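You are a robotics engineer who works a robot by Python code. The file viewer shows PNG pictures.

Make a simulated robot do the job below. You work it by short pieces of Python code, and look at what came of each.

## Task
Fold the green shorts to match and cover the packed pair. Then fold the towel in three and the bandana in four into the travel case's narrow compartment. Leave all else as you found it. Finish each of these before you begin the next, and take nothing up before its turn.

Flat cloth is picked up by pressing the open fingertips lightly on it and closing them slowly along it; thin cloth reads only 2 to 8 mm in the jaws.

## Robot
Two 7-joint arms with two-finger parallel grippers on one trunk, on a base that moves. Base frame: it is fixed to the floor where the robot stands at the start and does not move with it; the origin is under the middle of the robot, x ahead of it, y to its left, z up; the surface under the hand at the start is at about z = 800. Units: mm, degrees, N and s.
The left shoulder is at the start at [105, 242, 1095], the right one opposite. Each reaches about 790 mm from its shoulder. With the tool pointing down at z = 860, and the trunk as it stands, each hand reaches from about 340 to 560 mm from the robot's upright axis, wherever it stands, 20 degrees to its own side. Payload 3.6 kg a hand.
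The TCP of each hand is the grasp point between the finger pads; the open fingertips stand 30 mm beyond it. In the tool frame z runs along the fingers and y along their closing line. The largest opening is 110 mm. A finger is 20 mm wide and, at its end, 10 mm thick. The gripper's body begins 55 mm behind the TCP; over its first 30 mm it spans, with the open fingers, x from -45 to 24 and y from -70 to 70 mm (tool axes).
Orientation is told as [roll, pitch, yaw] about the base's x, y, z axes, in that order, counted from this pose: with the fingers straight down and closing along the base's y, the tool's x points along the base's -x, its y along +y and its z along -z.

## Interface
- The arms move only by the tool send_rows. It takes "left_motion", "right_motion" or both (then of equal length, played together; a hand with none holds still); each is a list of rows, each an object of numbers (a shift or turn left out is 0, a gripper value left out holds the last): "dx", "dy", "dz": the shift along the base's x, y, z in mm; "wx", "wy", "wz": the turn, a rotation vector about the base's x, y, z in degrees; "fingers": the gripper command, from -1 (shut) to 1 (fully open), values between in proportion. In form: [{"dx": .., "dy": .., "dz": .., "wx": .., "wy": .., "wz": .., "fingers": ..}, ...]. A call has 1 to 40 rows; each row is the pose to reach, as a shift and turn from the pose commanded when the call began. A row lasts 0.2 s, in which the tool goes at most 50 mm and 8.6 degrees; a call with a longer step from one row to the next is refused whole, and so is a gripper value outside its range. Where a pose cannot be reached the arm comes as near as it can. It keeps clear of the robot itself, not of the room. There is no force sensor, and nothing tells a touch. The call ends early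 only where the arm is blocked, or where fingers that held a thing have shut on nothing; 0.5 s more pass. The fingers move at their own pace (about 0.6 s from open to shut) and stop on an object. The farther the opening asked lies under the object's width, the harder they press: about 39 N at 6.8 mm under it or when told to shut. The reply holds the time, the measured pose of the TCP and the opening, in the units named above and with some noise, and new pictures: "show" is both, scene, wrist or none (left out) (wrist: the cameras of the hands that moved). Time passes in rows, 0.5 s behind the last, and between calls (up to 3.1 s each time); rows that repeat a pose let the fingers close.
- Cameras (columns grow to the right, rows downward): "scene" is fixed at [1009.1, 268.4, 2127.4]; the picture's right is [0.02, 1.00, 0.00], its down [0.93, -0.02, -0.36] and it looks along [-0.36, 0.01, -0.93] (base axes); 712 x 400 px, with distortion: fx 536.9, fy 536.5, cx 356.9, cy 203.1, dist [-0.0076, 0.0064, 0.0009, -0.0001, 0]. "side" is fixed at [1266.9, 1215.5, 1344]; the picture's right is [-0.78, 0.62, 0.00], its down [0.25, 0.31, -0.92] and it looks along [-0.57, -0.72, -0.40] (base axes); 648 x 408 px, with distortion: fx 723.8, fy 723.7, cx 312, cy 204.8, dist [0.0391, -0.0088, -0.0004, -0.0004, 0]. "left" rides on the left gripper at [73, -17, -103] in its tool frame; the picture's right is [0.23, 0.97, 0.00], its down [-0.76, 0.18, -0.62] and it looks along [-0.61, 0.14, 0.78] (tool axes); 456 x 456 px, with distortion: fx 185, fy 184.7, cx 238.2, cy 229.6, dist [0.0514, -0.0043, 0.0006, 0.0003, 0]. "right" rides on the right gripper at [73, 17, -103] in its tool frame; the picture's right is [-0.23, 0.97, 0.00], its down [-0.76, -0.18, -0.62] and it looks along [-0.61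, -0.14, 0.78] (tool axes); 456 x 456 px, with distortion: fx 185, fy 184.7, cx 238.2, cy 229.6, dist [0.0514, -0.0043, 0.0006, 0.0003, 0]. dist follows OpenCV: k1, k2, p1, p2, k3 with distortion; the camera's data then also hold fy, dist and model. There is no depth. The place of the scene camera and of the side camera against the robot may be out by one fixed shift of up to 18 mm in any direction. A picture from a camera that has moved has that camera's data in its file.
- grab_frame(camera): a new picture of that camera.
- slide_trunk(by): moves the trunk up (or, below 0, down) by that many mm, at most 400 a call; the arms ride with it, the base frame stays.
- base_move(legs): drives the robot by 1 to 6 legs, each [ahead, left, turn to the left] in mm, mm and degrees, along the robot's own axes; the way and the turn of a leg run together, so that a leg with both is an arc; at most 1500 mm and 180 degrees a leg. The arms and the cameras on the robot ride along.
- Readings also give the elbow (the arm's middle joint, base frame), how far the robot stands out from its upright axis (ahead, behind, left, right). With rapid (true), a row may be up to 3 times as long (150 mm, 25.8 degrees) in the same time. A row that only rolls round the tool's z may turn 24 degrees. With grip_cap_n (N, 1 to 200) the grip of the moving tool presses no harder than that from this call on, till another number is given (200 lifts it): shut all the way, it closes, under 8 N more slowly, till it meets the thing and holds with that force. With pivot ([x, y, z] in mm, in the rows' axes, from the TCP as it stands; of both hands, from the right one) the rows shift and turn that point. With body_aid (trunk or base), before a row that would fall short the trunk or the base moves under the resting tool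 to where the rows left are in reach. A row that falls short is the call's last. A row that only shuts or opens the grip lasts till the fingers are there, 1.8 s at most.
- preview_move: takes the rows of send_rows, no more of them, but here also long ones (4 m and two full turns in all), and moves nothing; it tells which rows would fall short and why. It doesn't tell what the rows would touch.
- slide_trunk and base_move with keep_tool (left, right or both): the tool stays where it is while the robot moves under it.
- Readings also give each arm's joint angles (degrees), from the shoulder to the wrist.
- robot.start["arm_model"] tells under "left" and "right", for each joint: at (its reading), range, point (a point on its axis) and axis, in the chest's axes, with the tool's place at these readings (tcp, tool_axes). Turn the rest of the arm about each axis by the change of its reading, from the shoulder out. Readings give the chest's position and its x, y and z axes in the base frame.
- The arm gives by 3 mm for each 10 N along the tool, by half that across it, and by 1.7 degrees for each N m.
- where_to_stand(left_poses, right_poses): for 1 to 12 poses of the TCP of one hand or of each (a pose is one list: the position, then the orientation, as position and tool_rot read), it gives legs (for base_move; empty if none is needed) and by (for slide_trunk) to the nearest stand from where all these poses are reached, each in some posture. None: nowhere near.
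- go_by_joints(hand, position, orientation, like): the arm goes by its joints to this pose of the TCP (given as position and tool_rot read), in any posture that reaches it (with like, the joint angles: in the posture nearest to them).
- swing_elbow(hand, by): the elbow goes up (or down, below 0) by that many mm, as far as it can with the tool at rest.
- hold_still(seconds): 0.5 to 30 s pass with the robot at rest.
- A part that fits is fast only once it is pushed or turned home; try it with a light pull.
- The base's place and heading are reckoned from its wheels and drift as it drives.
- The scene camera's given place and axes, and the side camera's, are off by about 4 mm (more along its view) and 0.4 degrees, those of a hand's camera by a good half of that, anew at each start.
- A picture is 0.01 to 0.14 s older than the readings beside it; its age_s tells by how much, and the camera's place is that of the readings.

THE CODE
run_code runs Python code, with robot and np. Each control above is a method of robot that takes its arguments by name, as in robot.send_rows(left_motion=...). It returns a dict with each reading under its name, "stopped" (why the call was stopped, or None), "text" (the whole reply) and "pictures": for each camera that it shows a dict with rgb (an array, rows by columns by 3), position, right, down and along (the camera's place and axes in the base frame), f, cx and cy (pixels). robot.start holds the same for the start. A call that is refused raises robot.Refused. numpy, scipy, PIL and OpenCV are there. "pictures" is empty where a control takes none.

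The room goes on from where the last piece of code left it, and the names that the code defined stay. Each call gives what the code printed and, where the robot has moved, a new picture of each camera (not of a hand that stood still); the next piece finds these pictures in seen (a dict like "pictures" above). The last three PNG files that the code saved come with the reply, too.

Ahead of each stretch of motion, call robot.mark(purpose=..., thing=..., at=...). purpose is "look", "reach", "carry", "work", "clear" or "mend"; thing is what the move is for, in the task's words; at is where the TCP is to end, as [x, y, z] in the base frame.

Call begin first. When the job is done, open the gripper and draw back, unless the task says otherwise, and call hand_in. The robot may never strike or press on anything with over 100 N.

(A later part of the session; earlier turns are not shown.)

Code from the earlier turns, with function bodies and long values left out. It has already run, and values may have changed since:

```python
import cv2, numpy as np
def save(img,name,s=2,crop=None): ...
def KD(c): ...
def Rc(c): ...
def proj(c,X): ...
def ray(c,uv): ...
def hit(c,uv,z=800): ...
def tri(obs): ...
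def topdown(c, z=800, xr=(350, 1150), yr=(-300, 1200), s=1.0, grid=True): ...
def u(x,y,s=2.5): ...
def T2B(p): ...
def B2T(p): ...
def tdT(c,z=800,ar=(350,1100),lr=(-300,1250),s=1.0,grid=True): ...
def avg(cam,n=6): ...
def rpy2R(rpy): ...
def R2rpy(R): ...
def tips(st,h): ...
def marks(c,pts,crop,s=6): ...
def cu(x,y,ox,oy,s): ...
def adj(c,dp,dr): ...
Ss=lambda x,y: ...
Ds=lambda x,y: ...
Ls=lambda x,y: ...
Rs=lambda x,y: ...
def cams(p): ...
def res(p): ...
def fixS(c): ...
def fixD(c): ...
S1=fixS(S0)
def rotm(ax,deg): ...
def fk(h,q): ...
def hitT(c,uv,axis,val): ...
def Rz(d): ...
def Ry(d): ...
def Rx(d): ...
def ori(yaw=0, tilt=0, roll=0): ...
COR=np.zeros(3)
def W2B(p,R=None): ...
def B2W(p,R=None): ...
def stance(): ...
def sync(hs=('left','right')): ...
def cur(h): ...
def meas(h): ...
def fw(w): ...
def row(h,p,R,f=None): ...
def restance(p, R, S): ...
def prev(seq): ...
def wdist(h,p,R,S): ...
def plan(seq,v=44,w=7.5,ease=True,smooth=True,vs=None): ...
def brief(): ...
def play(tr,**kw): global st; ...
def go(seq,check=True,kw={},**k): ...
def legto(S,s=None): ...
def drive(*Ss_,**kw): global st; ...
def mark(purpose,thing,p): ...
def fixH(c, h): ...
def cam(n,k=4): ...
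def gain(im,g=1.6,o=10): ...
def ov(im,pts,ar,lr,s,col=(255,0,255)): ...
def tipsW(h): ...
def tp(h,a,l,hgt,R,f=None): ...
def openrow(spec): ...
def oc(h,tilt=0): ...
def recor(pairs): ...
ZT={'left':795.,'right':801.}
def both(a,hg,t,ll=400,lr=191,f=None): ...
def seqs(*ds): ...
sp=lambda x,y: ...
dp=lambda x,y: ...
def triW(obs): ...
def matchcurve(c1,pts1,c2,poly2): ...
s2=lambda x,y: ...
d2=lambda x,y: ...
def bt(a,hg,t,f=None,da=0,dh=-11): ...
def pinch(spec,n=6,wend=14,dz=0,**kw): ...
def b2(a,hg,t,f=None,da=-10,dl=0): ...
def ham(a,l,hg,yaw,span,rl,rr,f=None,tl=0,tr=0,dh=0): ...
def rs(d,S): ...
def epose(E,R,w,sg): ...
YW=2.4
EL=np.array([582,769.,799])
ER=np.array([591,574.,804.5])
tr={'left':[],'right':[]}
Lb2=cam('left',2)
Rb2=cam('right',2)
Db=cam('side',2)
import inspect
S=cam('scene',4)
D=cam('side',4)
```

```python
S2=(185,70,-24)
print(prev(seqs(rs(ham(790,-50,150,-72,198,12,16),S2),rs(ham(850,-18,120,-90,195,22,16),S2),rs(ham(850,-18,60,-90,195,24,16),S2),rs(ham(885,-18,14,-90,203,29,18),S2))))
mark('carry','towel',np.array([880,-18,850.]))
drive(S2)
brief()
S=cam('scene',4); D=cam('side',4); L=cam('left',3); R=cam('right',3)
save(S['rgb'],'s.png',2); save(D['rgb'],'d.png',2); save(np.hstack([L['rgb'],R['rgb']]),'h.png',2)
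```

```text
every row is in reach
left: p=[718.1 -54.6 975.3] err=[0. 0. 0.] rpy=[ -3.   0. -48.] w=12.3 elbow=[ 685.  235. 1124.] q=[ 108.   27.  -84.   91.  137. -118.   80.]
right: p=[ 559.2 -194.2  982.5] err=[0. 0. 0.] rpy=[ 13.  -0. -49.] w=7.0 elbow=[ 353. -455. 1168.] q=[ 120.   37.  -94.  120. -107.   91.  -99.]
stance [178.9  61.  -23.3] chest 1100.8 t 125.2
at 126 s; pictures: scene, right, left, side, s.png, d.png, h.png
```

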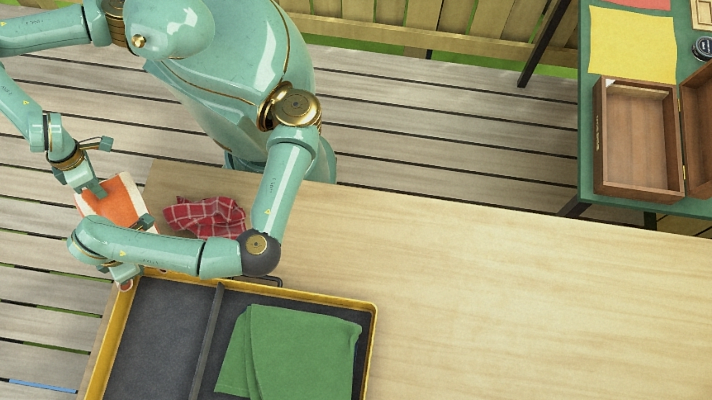

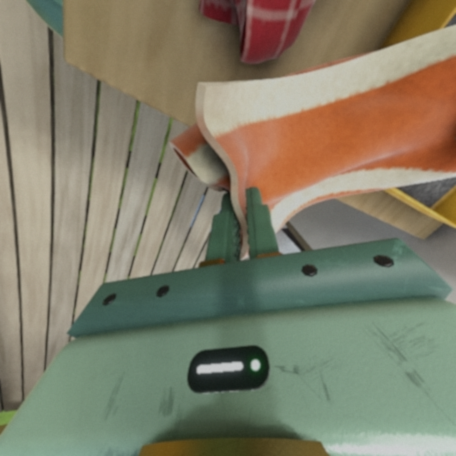

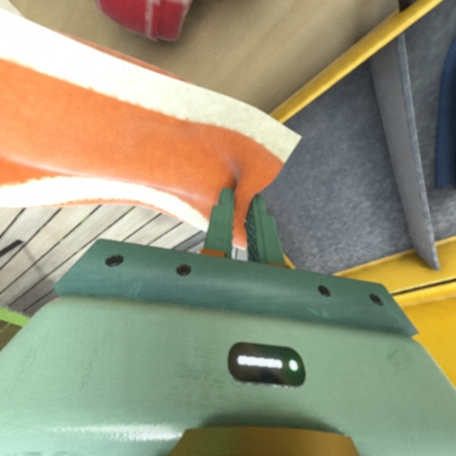

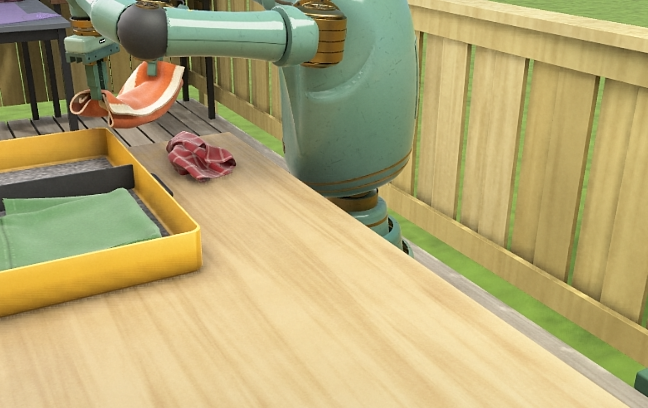

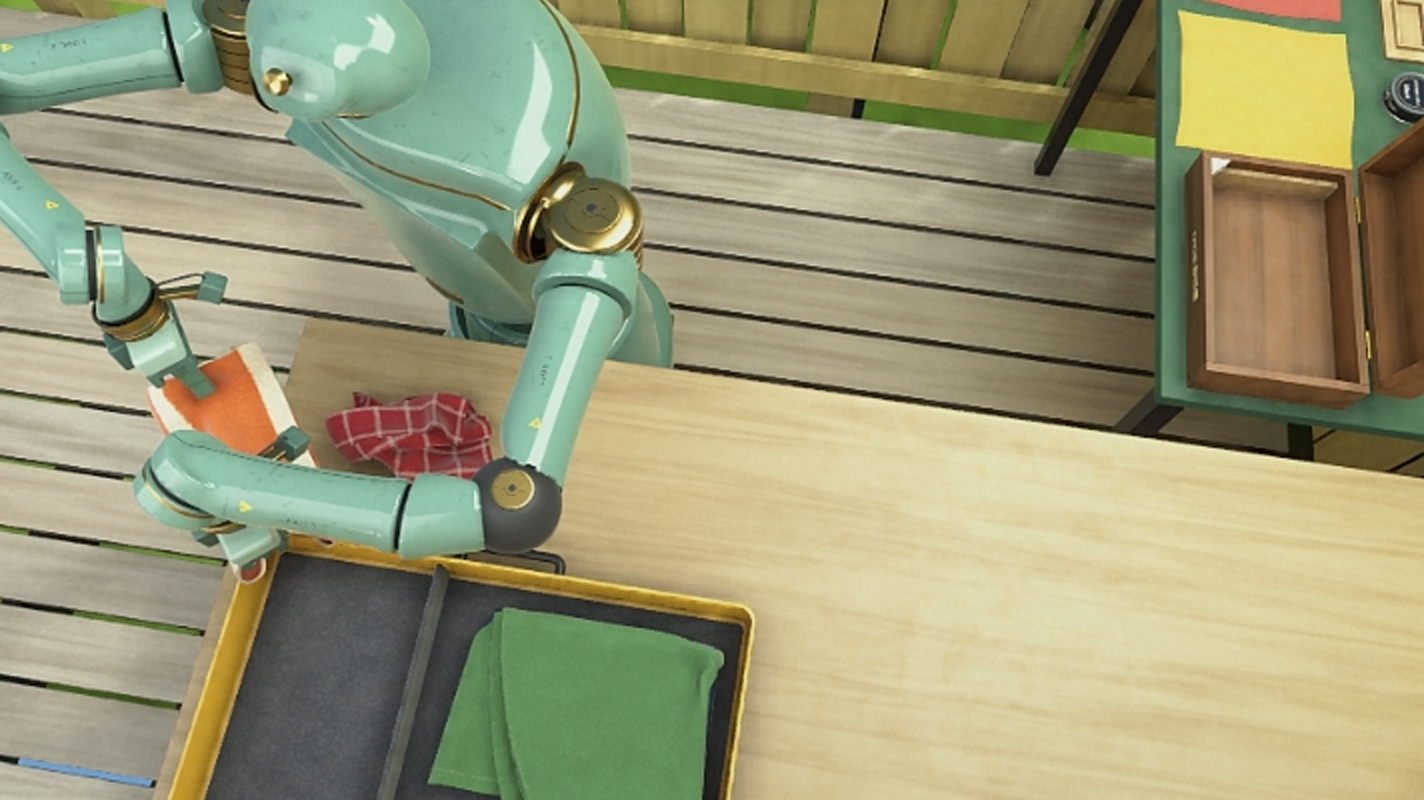

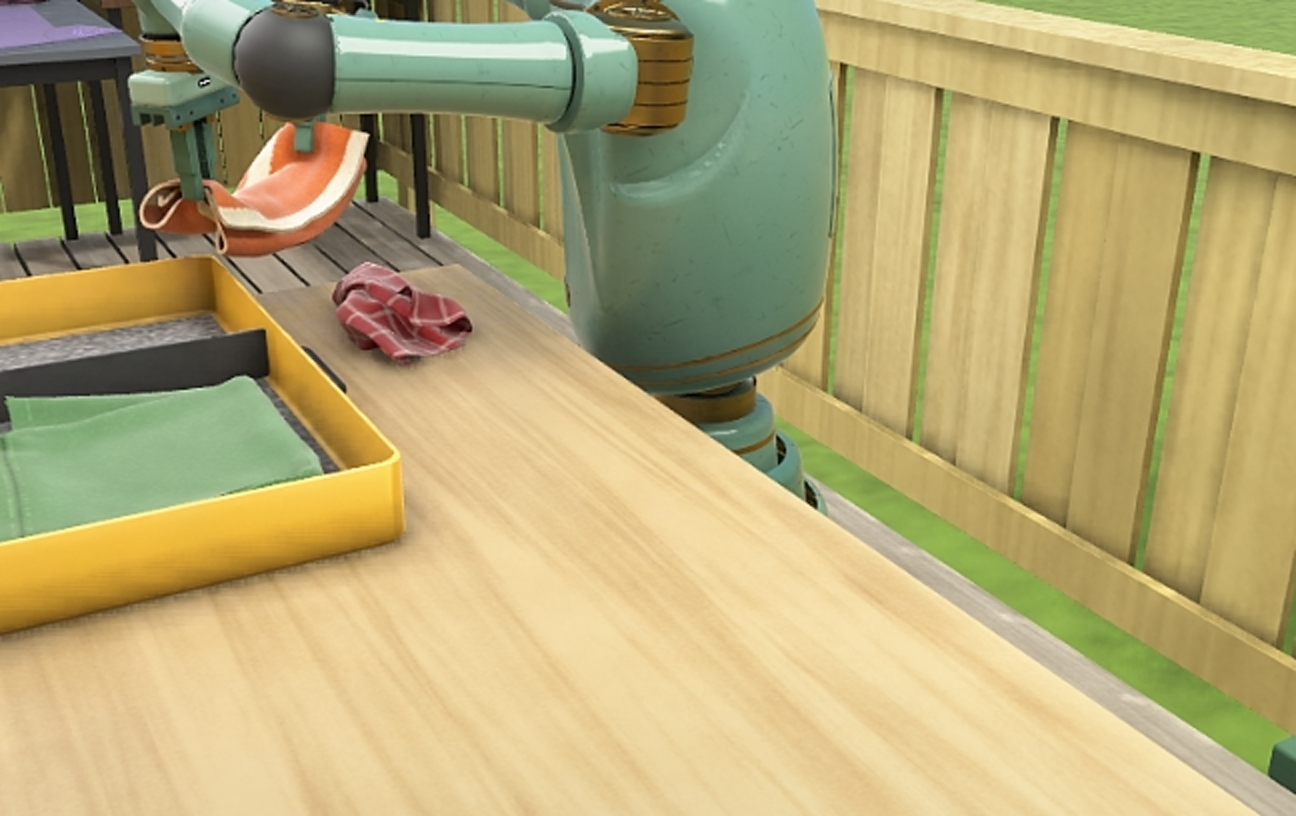

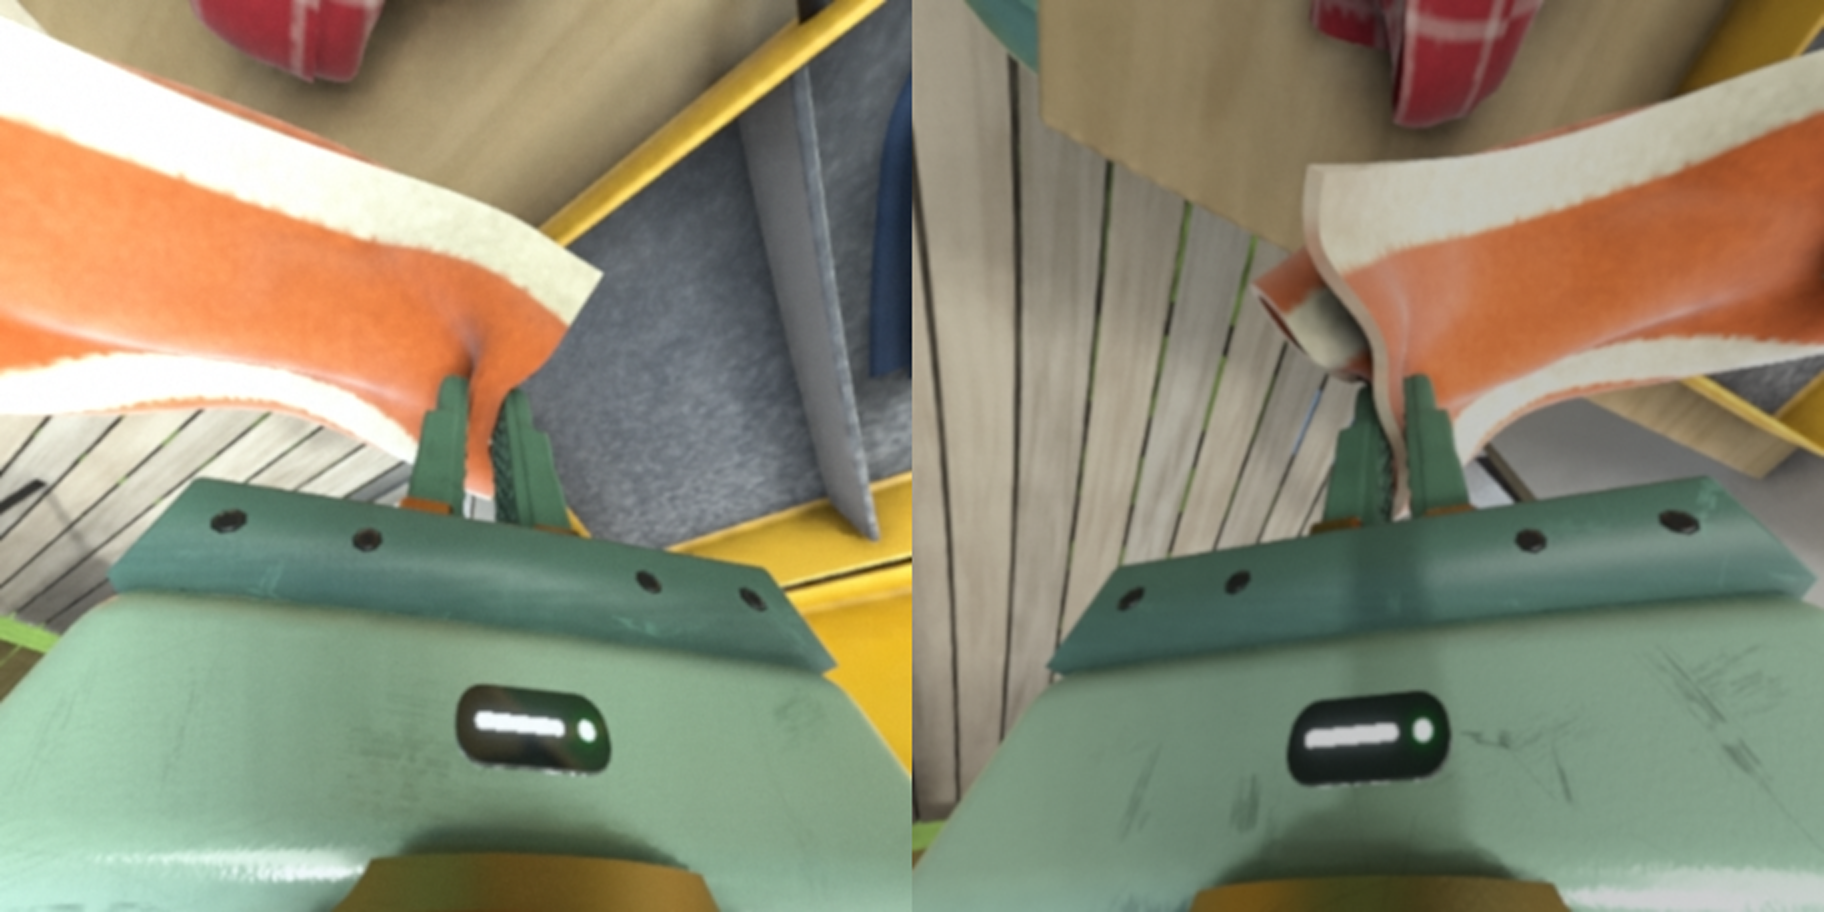

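```python
a=tdT(L,860,(550,1100),(-200,200),1.6);b=tdT(S1,860,(550,1100),(-200,200),1.6)
save(np.hstack([a,b]),'a.png',1)
a=tdT(R,800,(350,750),(-300,100),1.6);b=tdT(S,800,(350,750),(-300,100),1.6)
save(np.hstack([a,b]),'b.png',1)
save(D['rgb'],'d.png',5,(40,30,240,180))
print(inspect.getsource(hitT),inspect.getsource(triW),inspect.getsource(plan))
```

```text
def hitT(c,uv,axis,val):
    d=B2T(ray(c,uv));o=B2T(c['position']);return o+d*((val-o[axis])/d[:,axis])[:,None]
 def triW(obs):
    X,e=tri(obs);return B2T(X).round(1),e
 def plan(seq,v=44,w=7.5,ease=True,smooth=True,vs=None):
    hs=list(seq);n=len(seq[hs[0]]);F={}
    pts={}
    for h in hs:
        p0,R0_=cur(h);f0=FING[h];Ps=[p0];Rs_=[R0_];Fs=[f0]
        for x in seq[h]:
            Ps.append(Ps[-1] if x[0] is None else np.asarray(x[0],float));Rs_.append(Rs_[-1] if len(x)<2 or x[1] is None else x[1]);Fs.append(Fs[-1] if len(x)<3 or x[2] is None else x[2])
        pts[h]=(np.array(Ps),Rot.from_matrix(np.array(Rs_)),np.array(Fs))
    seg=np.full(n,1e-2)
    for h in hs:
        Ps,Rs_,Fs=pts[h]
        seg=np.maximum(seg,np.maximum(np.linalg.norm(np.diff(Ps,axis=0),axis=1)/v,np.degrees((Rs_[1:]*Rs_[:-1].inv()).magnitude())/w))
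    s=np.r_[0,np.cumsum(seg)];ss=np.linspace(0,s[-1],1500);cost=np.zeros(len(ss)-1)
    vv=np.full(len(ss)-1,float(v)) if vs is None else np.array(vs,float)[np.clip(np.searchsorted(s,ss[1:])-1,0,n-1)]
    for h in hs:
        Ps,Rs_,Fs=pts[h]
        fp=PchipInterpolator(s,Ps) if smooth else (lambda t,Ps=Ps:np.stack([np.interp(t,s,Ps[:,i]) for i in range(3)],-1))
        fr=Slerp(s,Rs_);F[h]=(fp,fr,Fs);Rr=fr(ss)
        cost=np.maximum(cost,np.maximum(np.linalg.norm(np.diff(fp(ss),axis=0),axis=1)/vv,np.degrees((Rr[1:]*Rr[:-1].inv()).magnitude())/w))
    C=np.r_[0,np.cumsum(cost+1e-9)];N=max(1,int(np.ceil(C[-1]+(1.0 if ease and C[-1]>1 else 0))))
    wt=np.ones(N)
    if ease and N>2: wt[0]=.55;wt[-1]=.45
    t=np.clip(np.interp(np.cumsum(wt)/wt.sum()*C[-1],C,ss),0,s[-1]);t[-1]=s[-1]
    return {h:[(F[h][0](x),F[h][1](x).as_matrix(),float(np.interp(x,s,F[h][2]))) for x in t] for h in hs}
at 126 s; pictures: a.png, b.png, d.png
```

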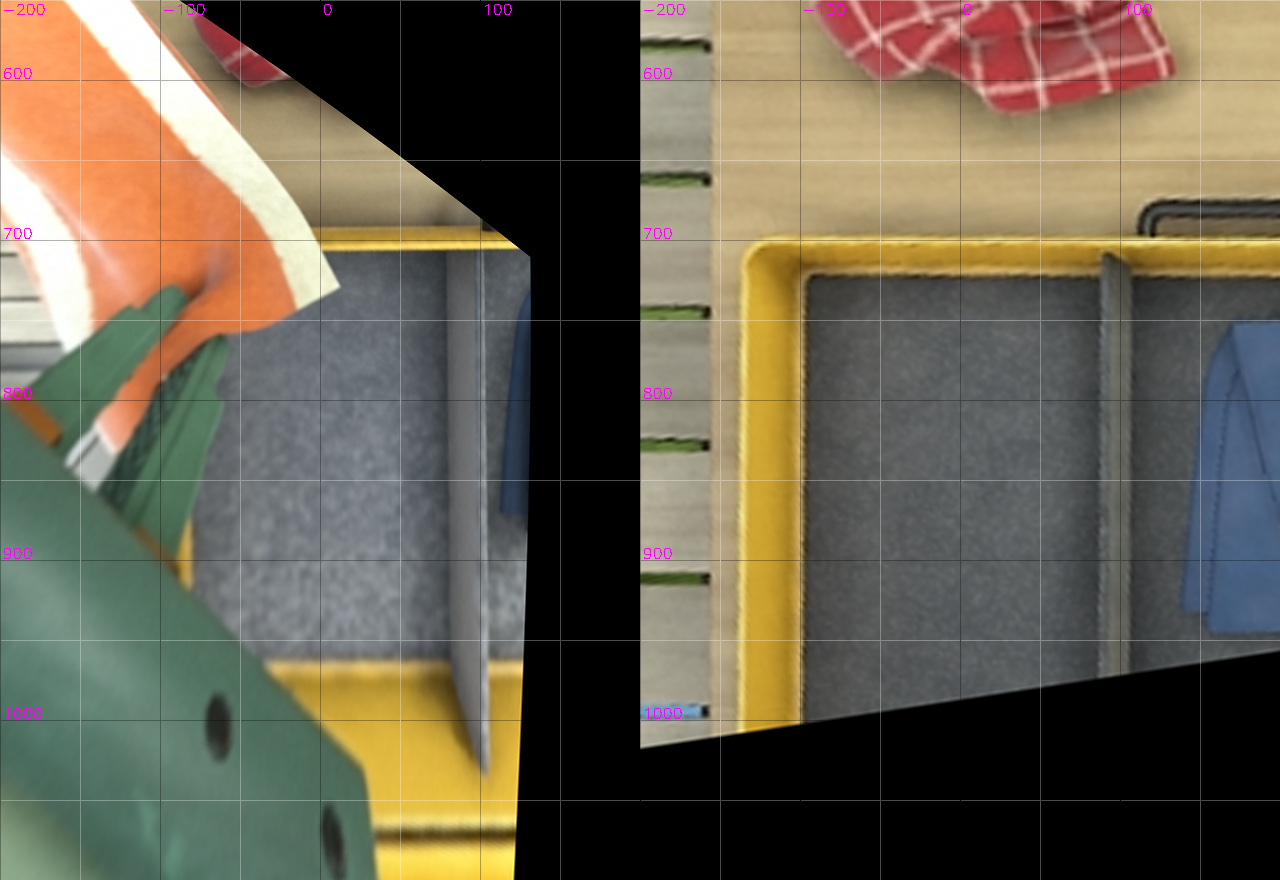

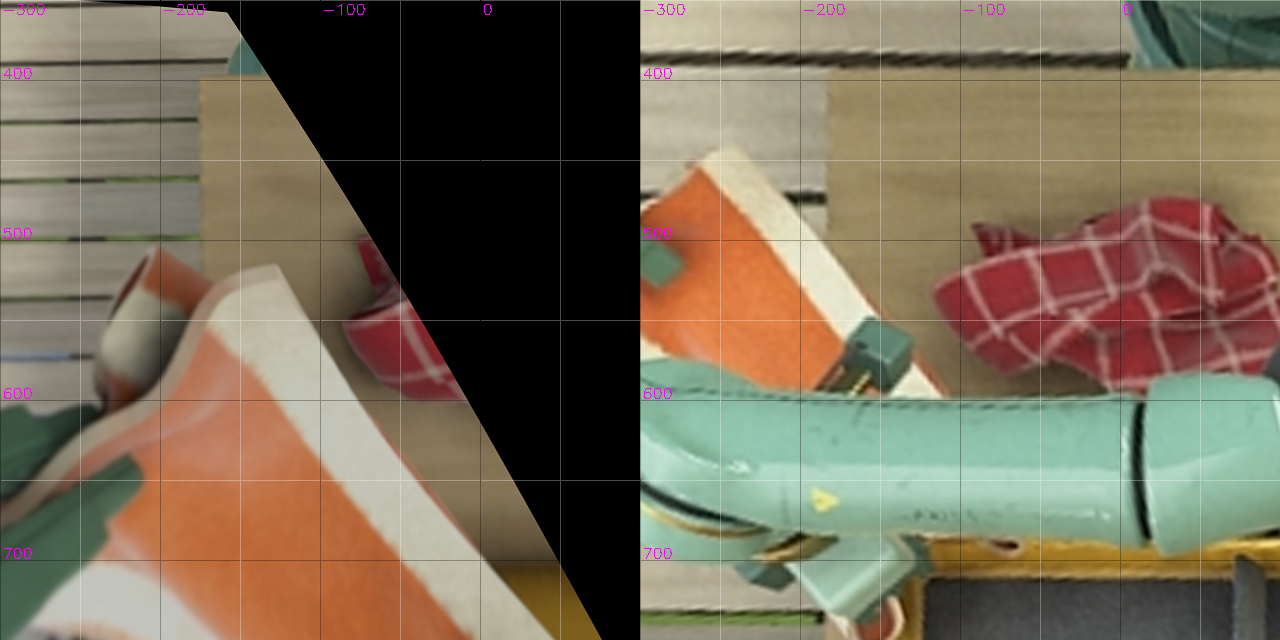

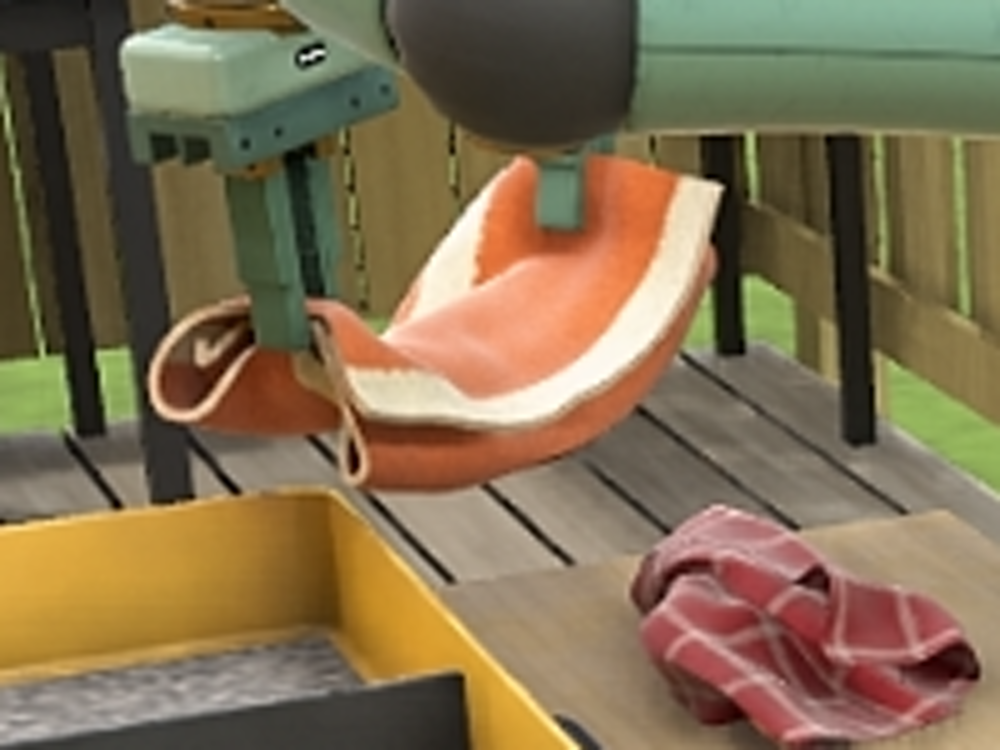

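```python
recor([((397,-176),(393.5,-183)),((705,102),(705,90)),((1030,105),(1030,89.5))])
print(stance(),cur('left')[0],cur('right')[0])
for l in (-100,-80,-60): print(hitT(D,np.array([[120,128.],[135,125]]),1,l).round())
sq=seqs(ham(730,-85,172,-63,200,6,14),ham(815,-35,172,-82,198,17,15),ham(850,-17,150,-90,196,21,15),ham(850,-17,112,-90,196,22,15))
go(sq,v=36)
brief()
S=cam('scene',4); D=cam('side',4); L=cam('left',3); R=cam('right',3)
save(S['rgb'],'s.png',3,(0,150,356,400)); save(D['rgb'],'d.png',4,(0,30,240,230)); save(np.hstack([L['rgb'],R['rgb']]),'h.png',2)
```

```text
dtheta -0.76 resid [[-0.1, -0.3], [0.0, 0.6], [0.1, -0.2]] COR [-22.51   0.94  -1.73]
[178.4649677   56.51161357 -24.07906044] [716.07975806 -66.17749427 975.3       ] [ 555.38721541 -203.68006419  982.5       ]
[[ 678. -100.  870.]
 [ 645. -100.  872.]]
[[683. -80. 876.]
 [650. -80. 878.]]
[[688. -60. 882.]
 [656. -60. 884.]]
left: p=[937.3 -17.6 934.1] err=[ 0.5 -0.6 -0.7] rpy=[ 22.  -0. -90.] w=12.0 elbow=[ 685.  204. 1065.] q=[  96.   23.  -70.   59.   90. -107.   -1.]
right: p=[743.8 -17.3 943.6] err=[-0.4 -0.3 -0.4] rpy=[ 15.  -0. -90.] w=7.0 elbow=[ 488. -219. 1143.] q=[ 114.  -16.  -98.   59. -114.   91.  -65.]
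stance [178.5  56.5 -24.1] chest 1100.7 t 128.0
at 128 s; pictures: scene, right, left, side, s.png, d.png, h.png
```

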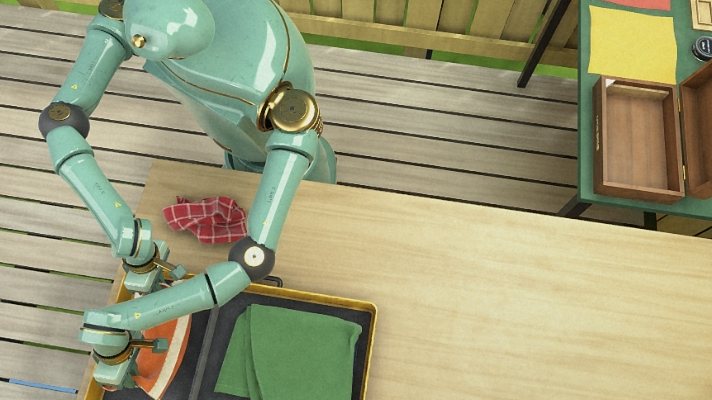

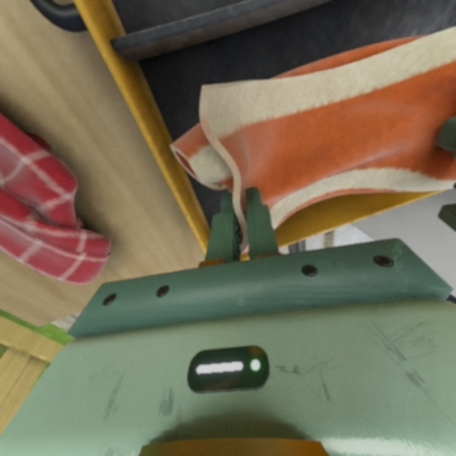

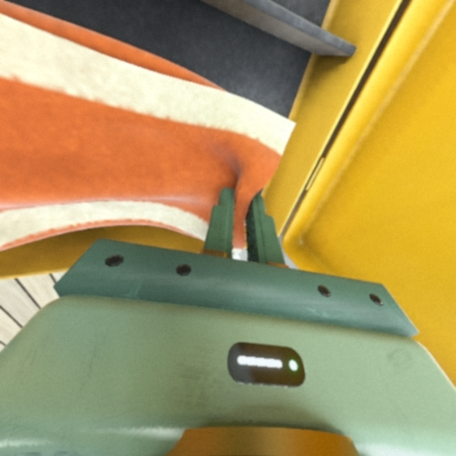

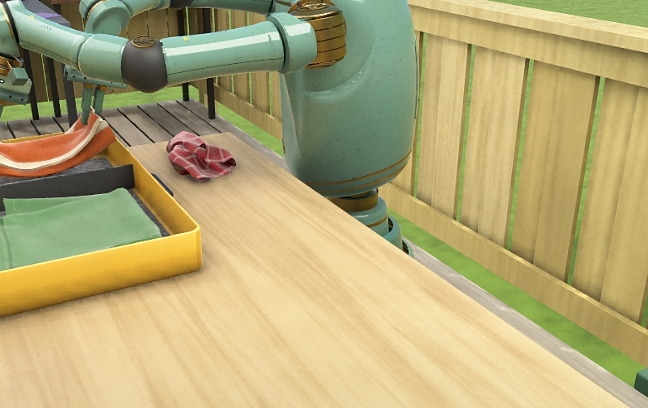

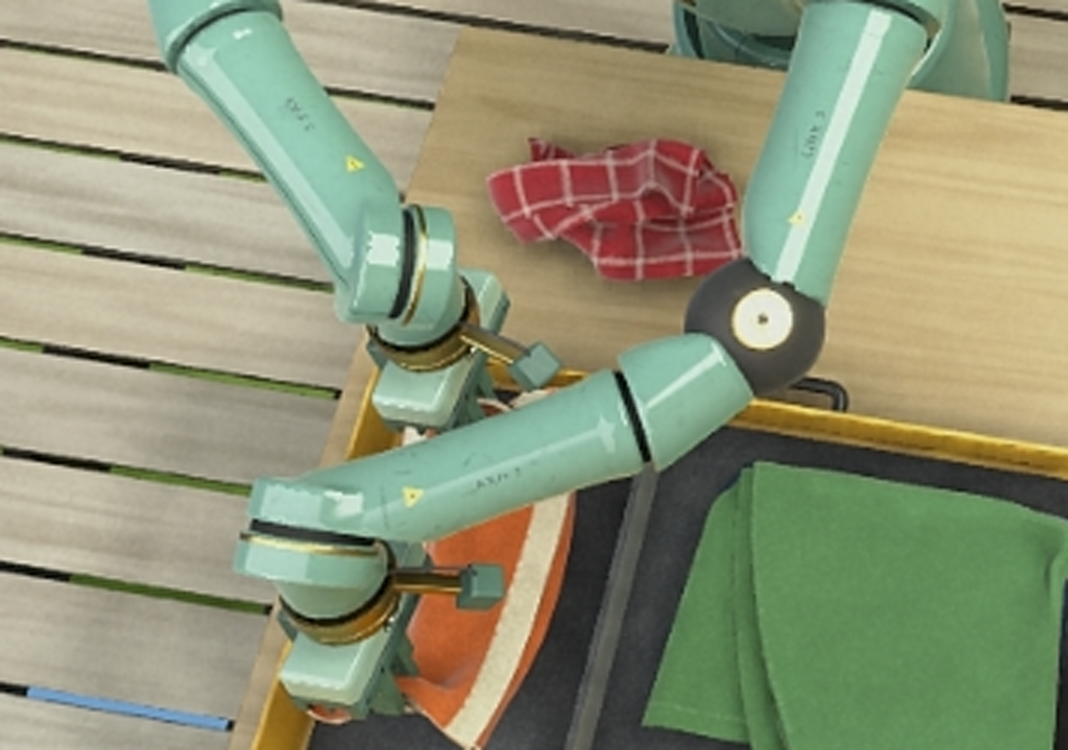

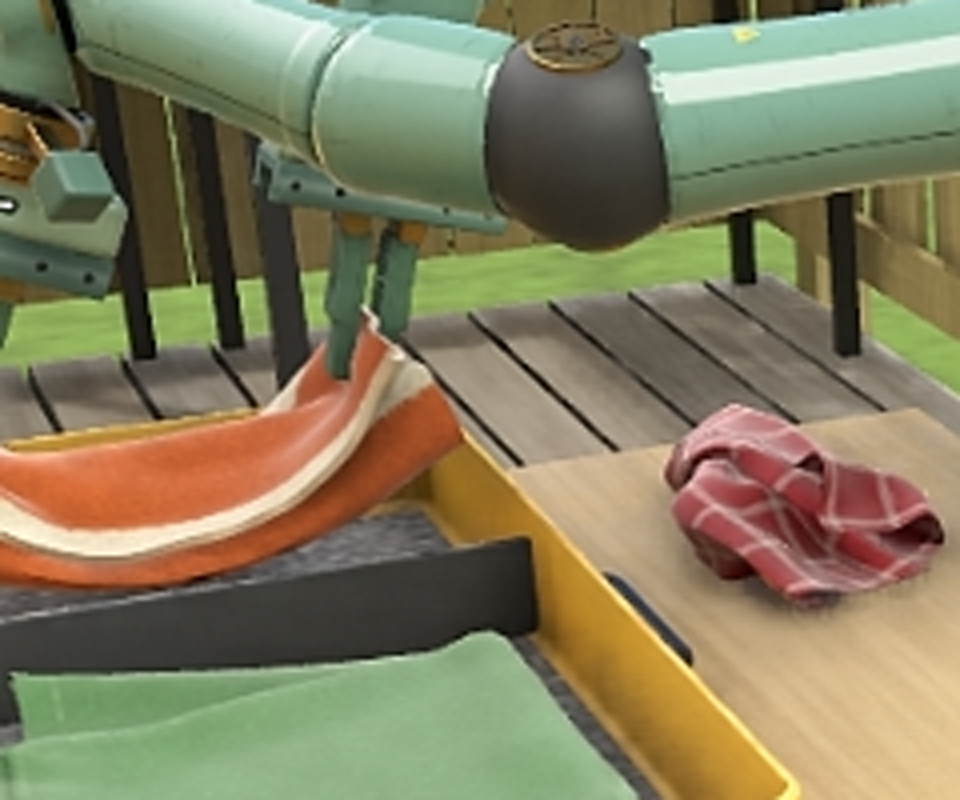

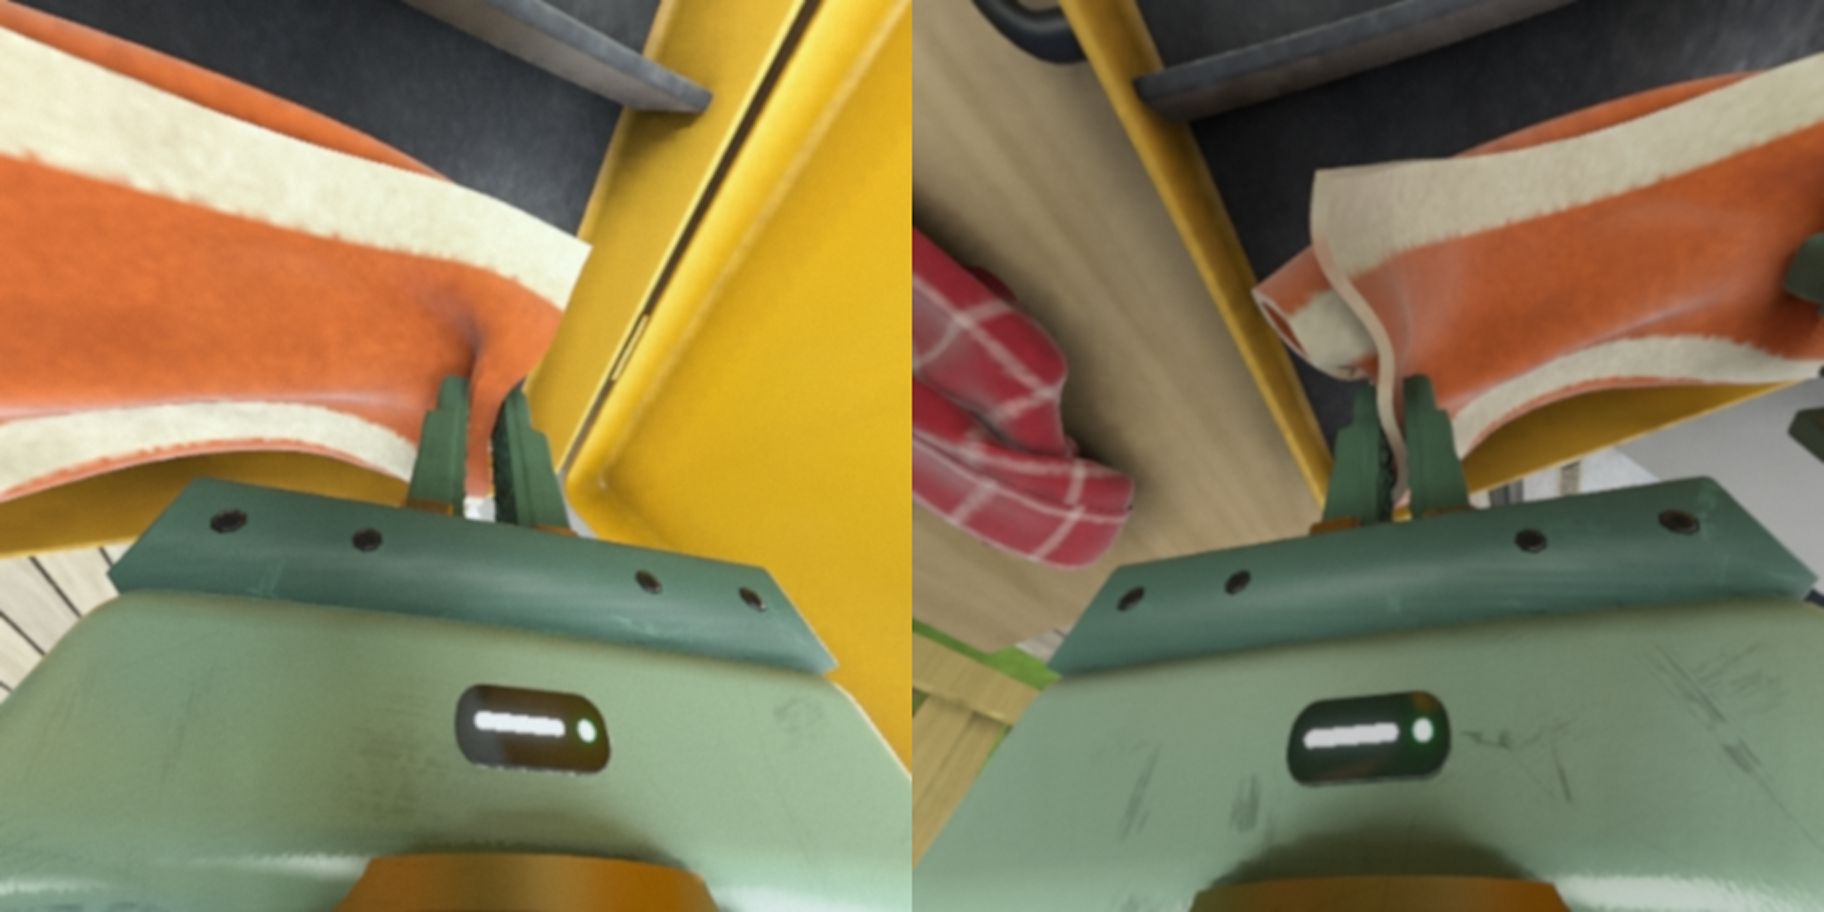

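```python
sq=seqs(ham(856,-16,88,-90,196,24,15),ham(892,-16,48,-90,200,30,16))
print(prev(seqs(ham(892,-16,48,-90,200,30,16),ham(872,-16,14,-90,204,29,16))))
go(sq,v=16)
brief()
S=cam('scene',4); D=cam('side',4); L=cam('left',3); R=cam('right',3)
save(S['rgb'],'s.png',4,(50,230,306,400)); save(D['rgb'],'d.png',4,(0,30,240,230)); save(np.hstack([L['rgb'],R['rgb']]),'h.png',2)
```

```text
every row is in reach
left: p=[977.2 -16.2 868.5] err=[ 0.2 -0.2 -0.5] rpy=[ 30.  -0. -90.] w=12.0 elbow=[ 679.  192. 1039.] q=[ 91.  21. -75.  50.  75. -86. -10.]
right: p=[781.5 -17.5 880.2] err=[-2.2 -1.5  0.4] rpy=[ 16.   0. -90.] w=7.2 elbow=[ 489. -181. 1074.] q=[  99.  -23.  -90.   41. -132.   91.  -75.]
stance [178.5  56.5 -24.1] chest 1101.1 t 130.3
at 130 s; pictures: scene, right, left, side, s.png, d.png, h.png
```

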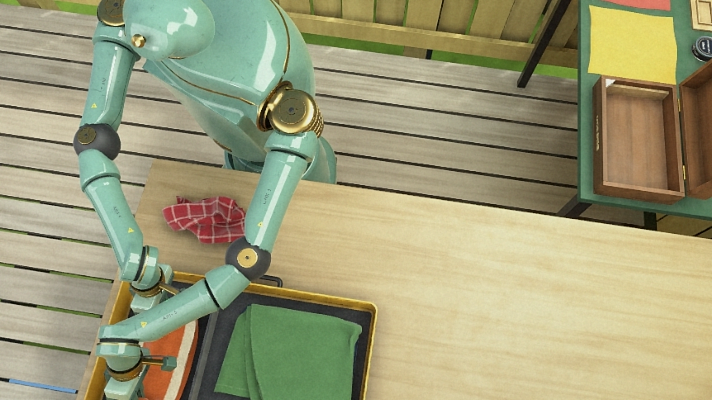

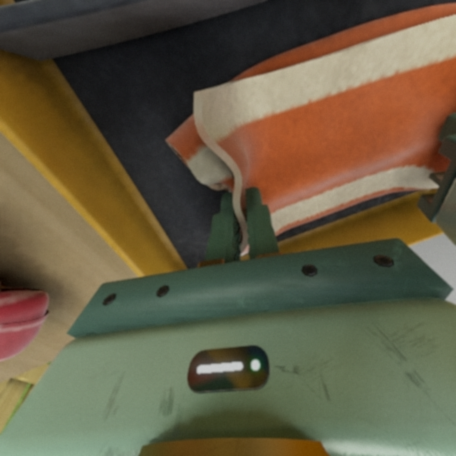

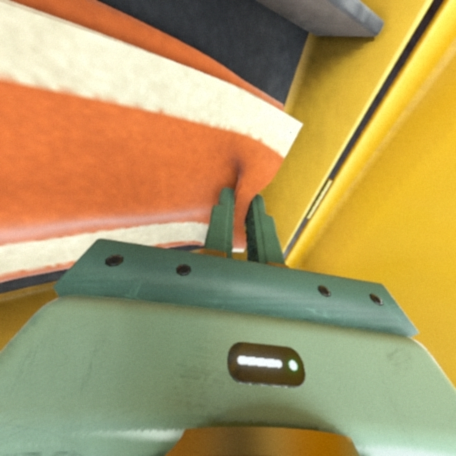

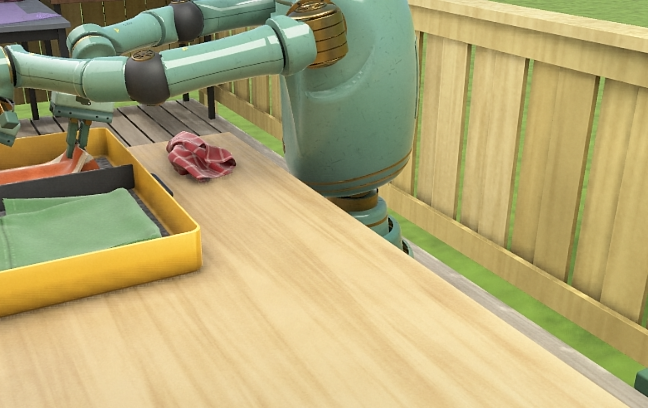

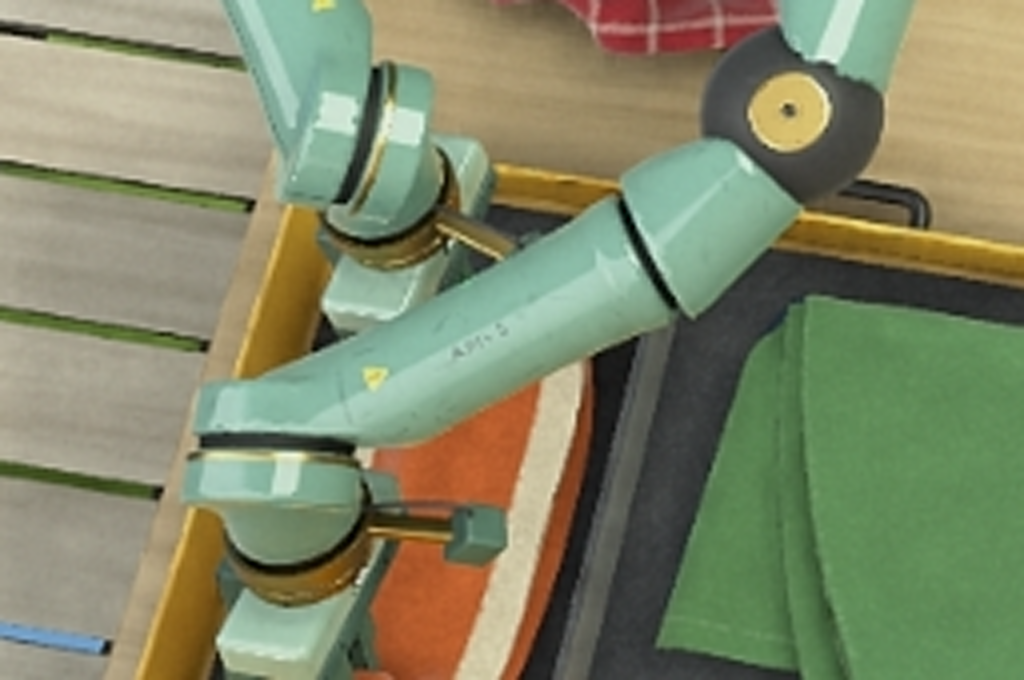

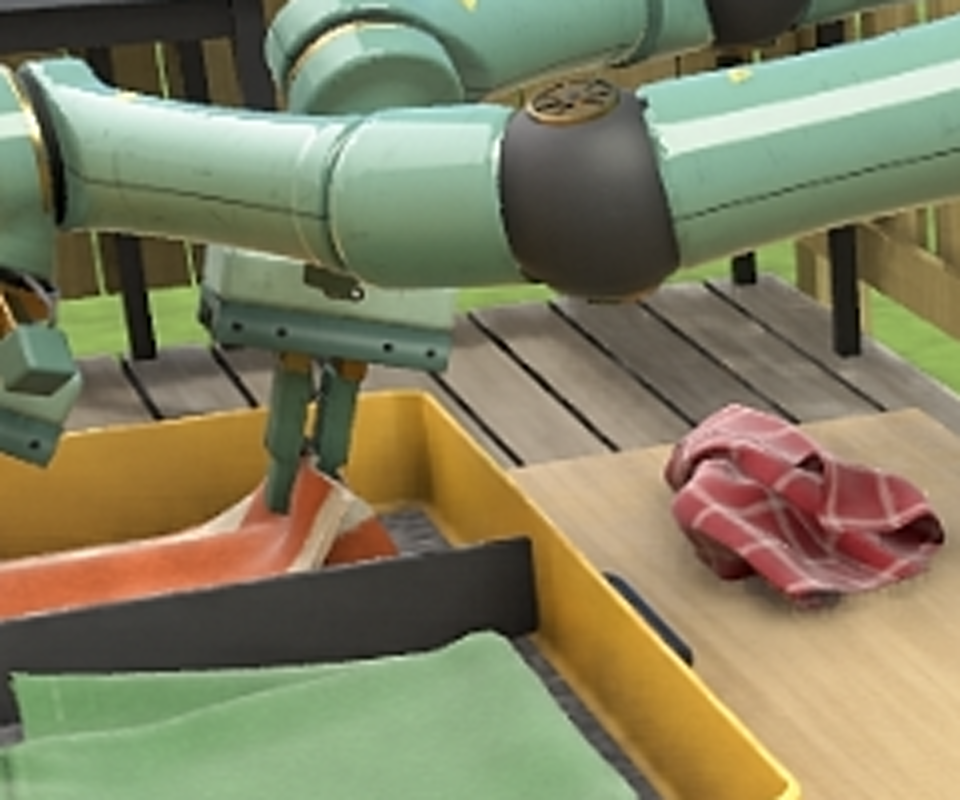

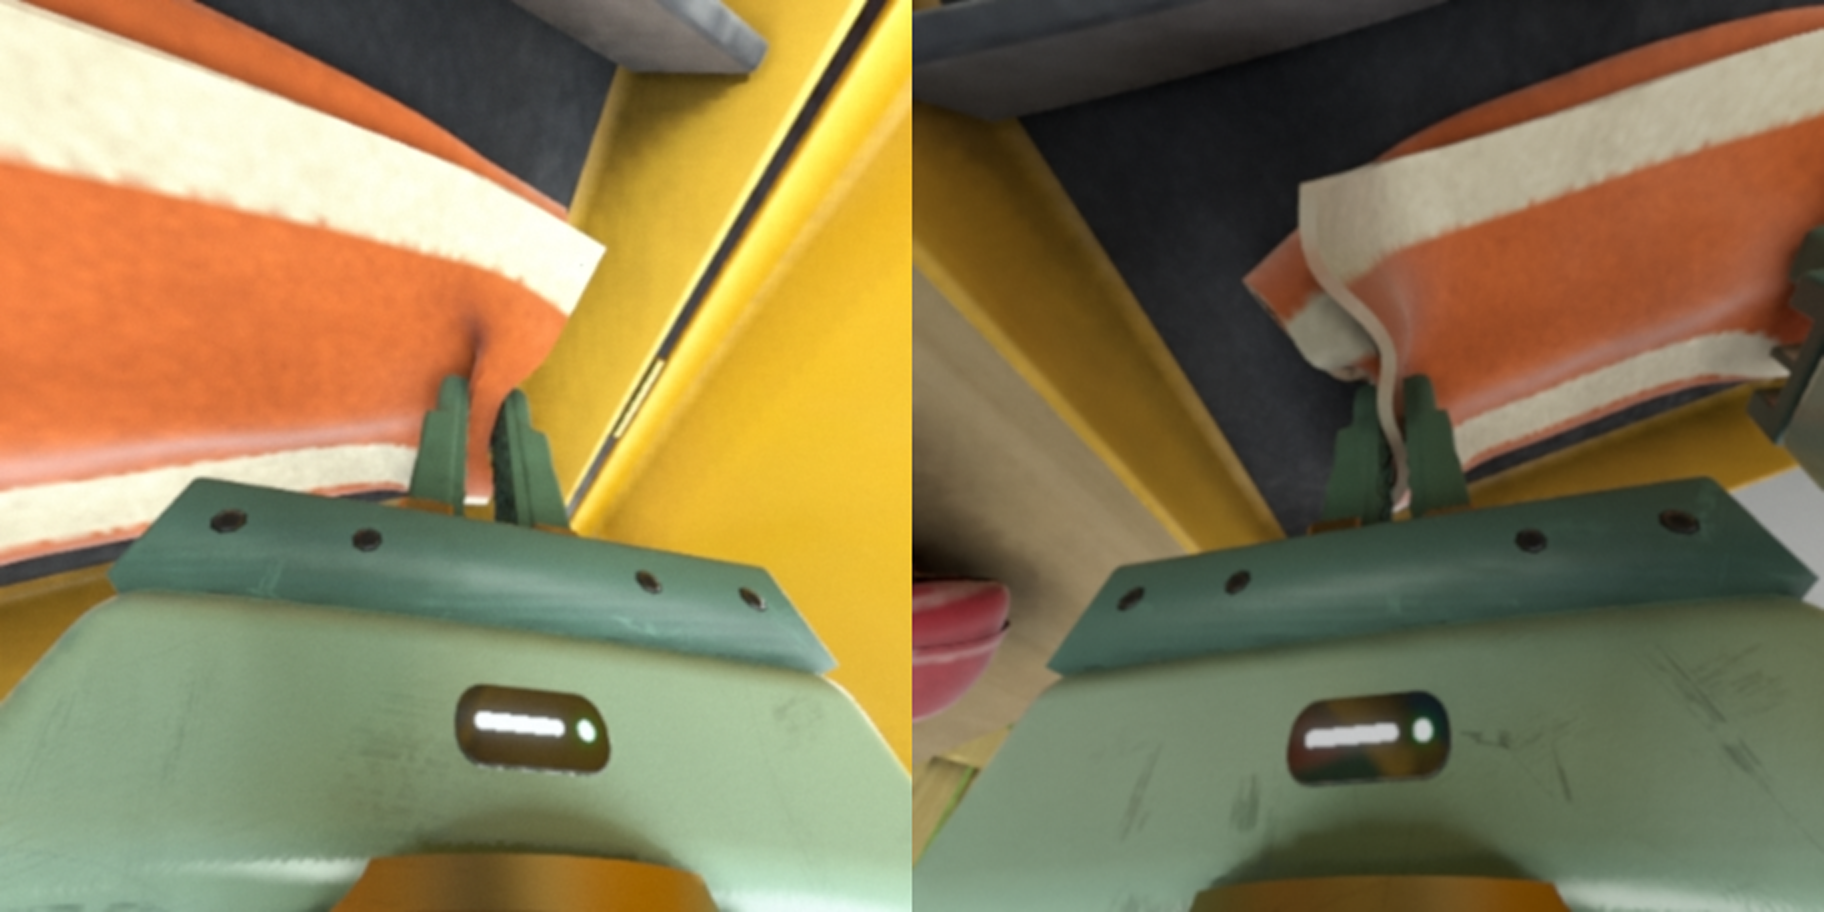

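```python
sq=seqs(ham(868,-16,15,-90,208,27,14,dh=7))
go(sq,v=14)
brief()
S=cam('scene',4); D=cam('side',4); L=cam('left',3); R=cam('right',3)
save(np.hstack([tdT(L,812,(690,1070),(-140,110),2),tdT(R,812,(690,1070),(-140,110),2),tdT(S,812,(690,1070),(-140,110),2)]),'s.png',1); save(np.hstack([L['rgb'],R['rgb']]),'h.png',2)
```

```text
left: p=[958.  -16.8 844.7] err=[-0.4 -0.8  1. ] rpy=[ 27.  -0. -90.] w=11.8 elbow=[ 678.  200. 1026.] q=[ 88.  22. -74.  54.  76. -87.  -7.]
right: p=[755.6 -16.8 850.1] err=[-1.2 -0.8  3. ] rpy=[ 15.   0. -90.] w=7.7 elbow=[ 489. -206. 1058.] q=[  96.  -18.  -92.   52. -134.   90.  -68.]
stance [178.5  56.5 -24.1] chest 1101.2 t 131.8
at 132 s; pictures: scene, right, left, side, s.png, h.png
```

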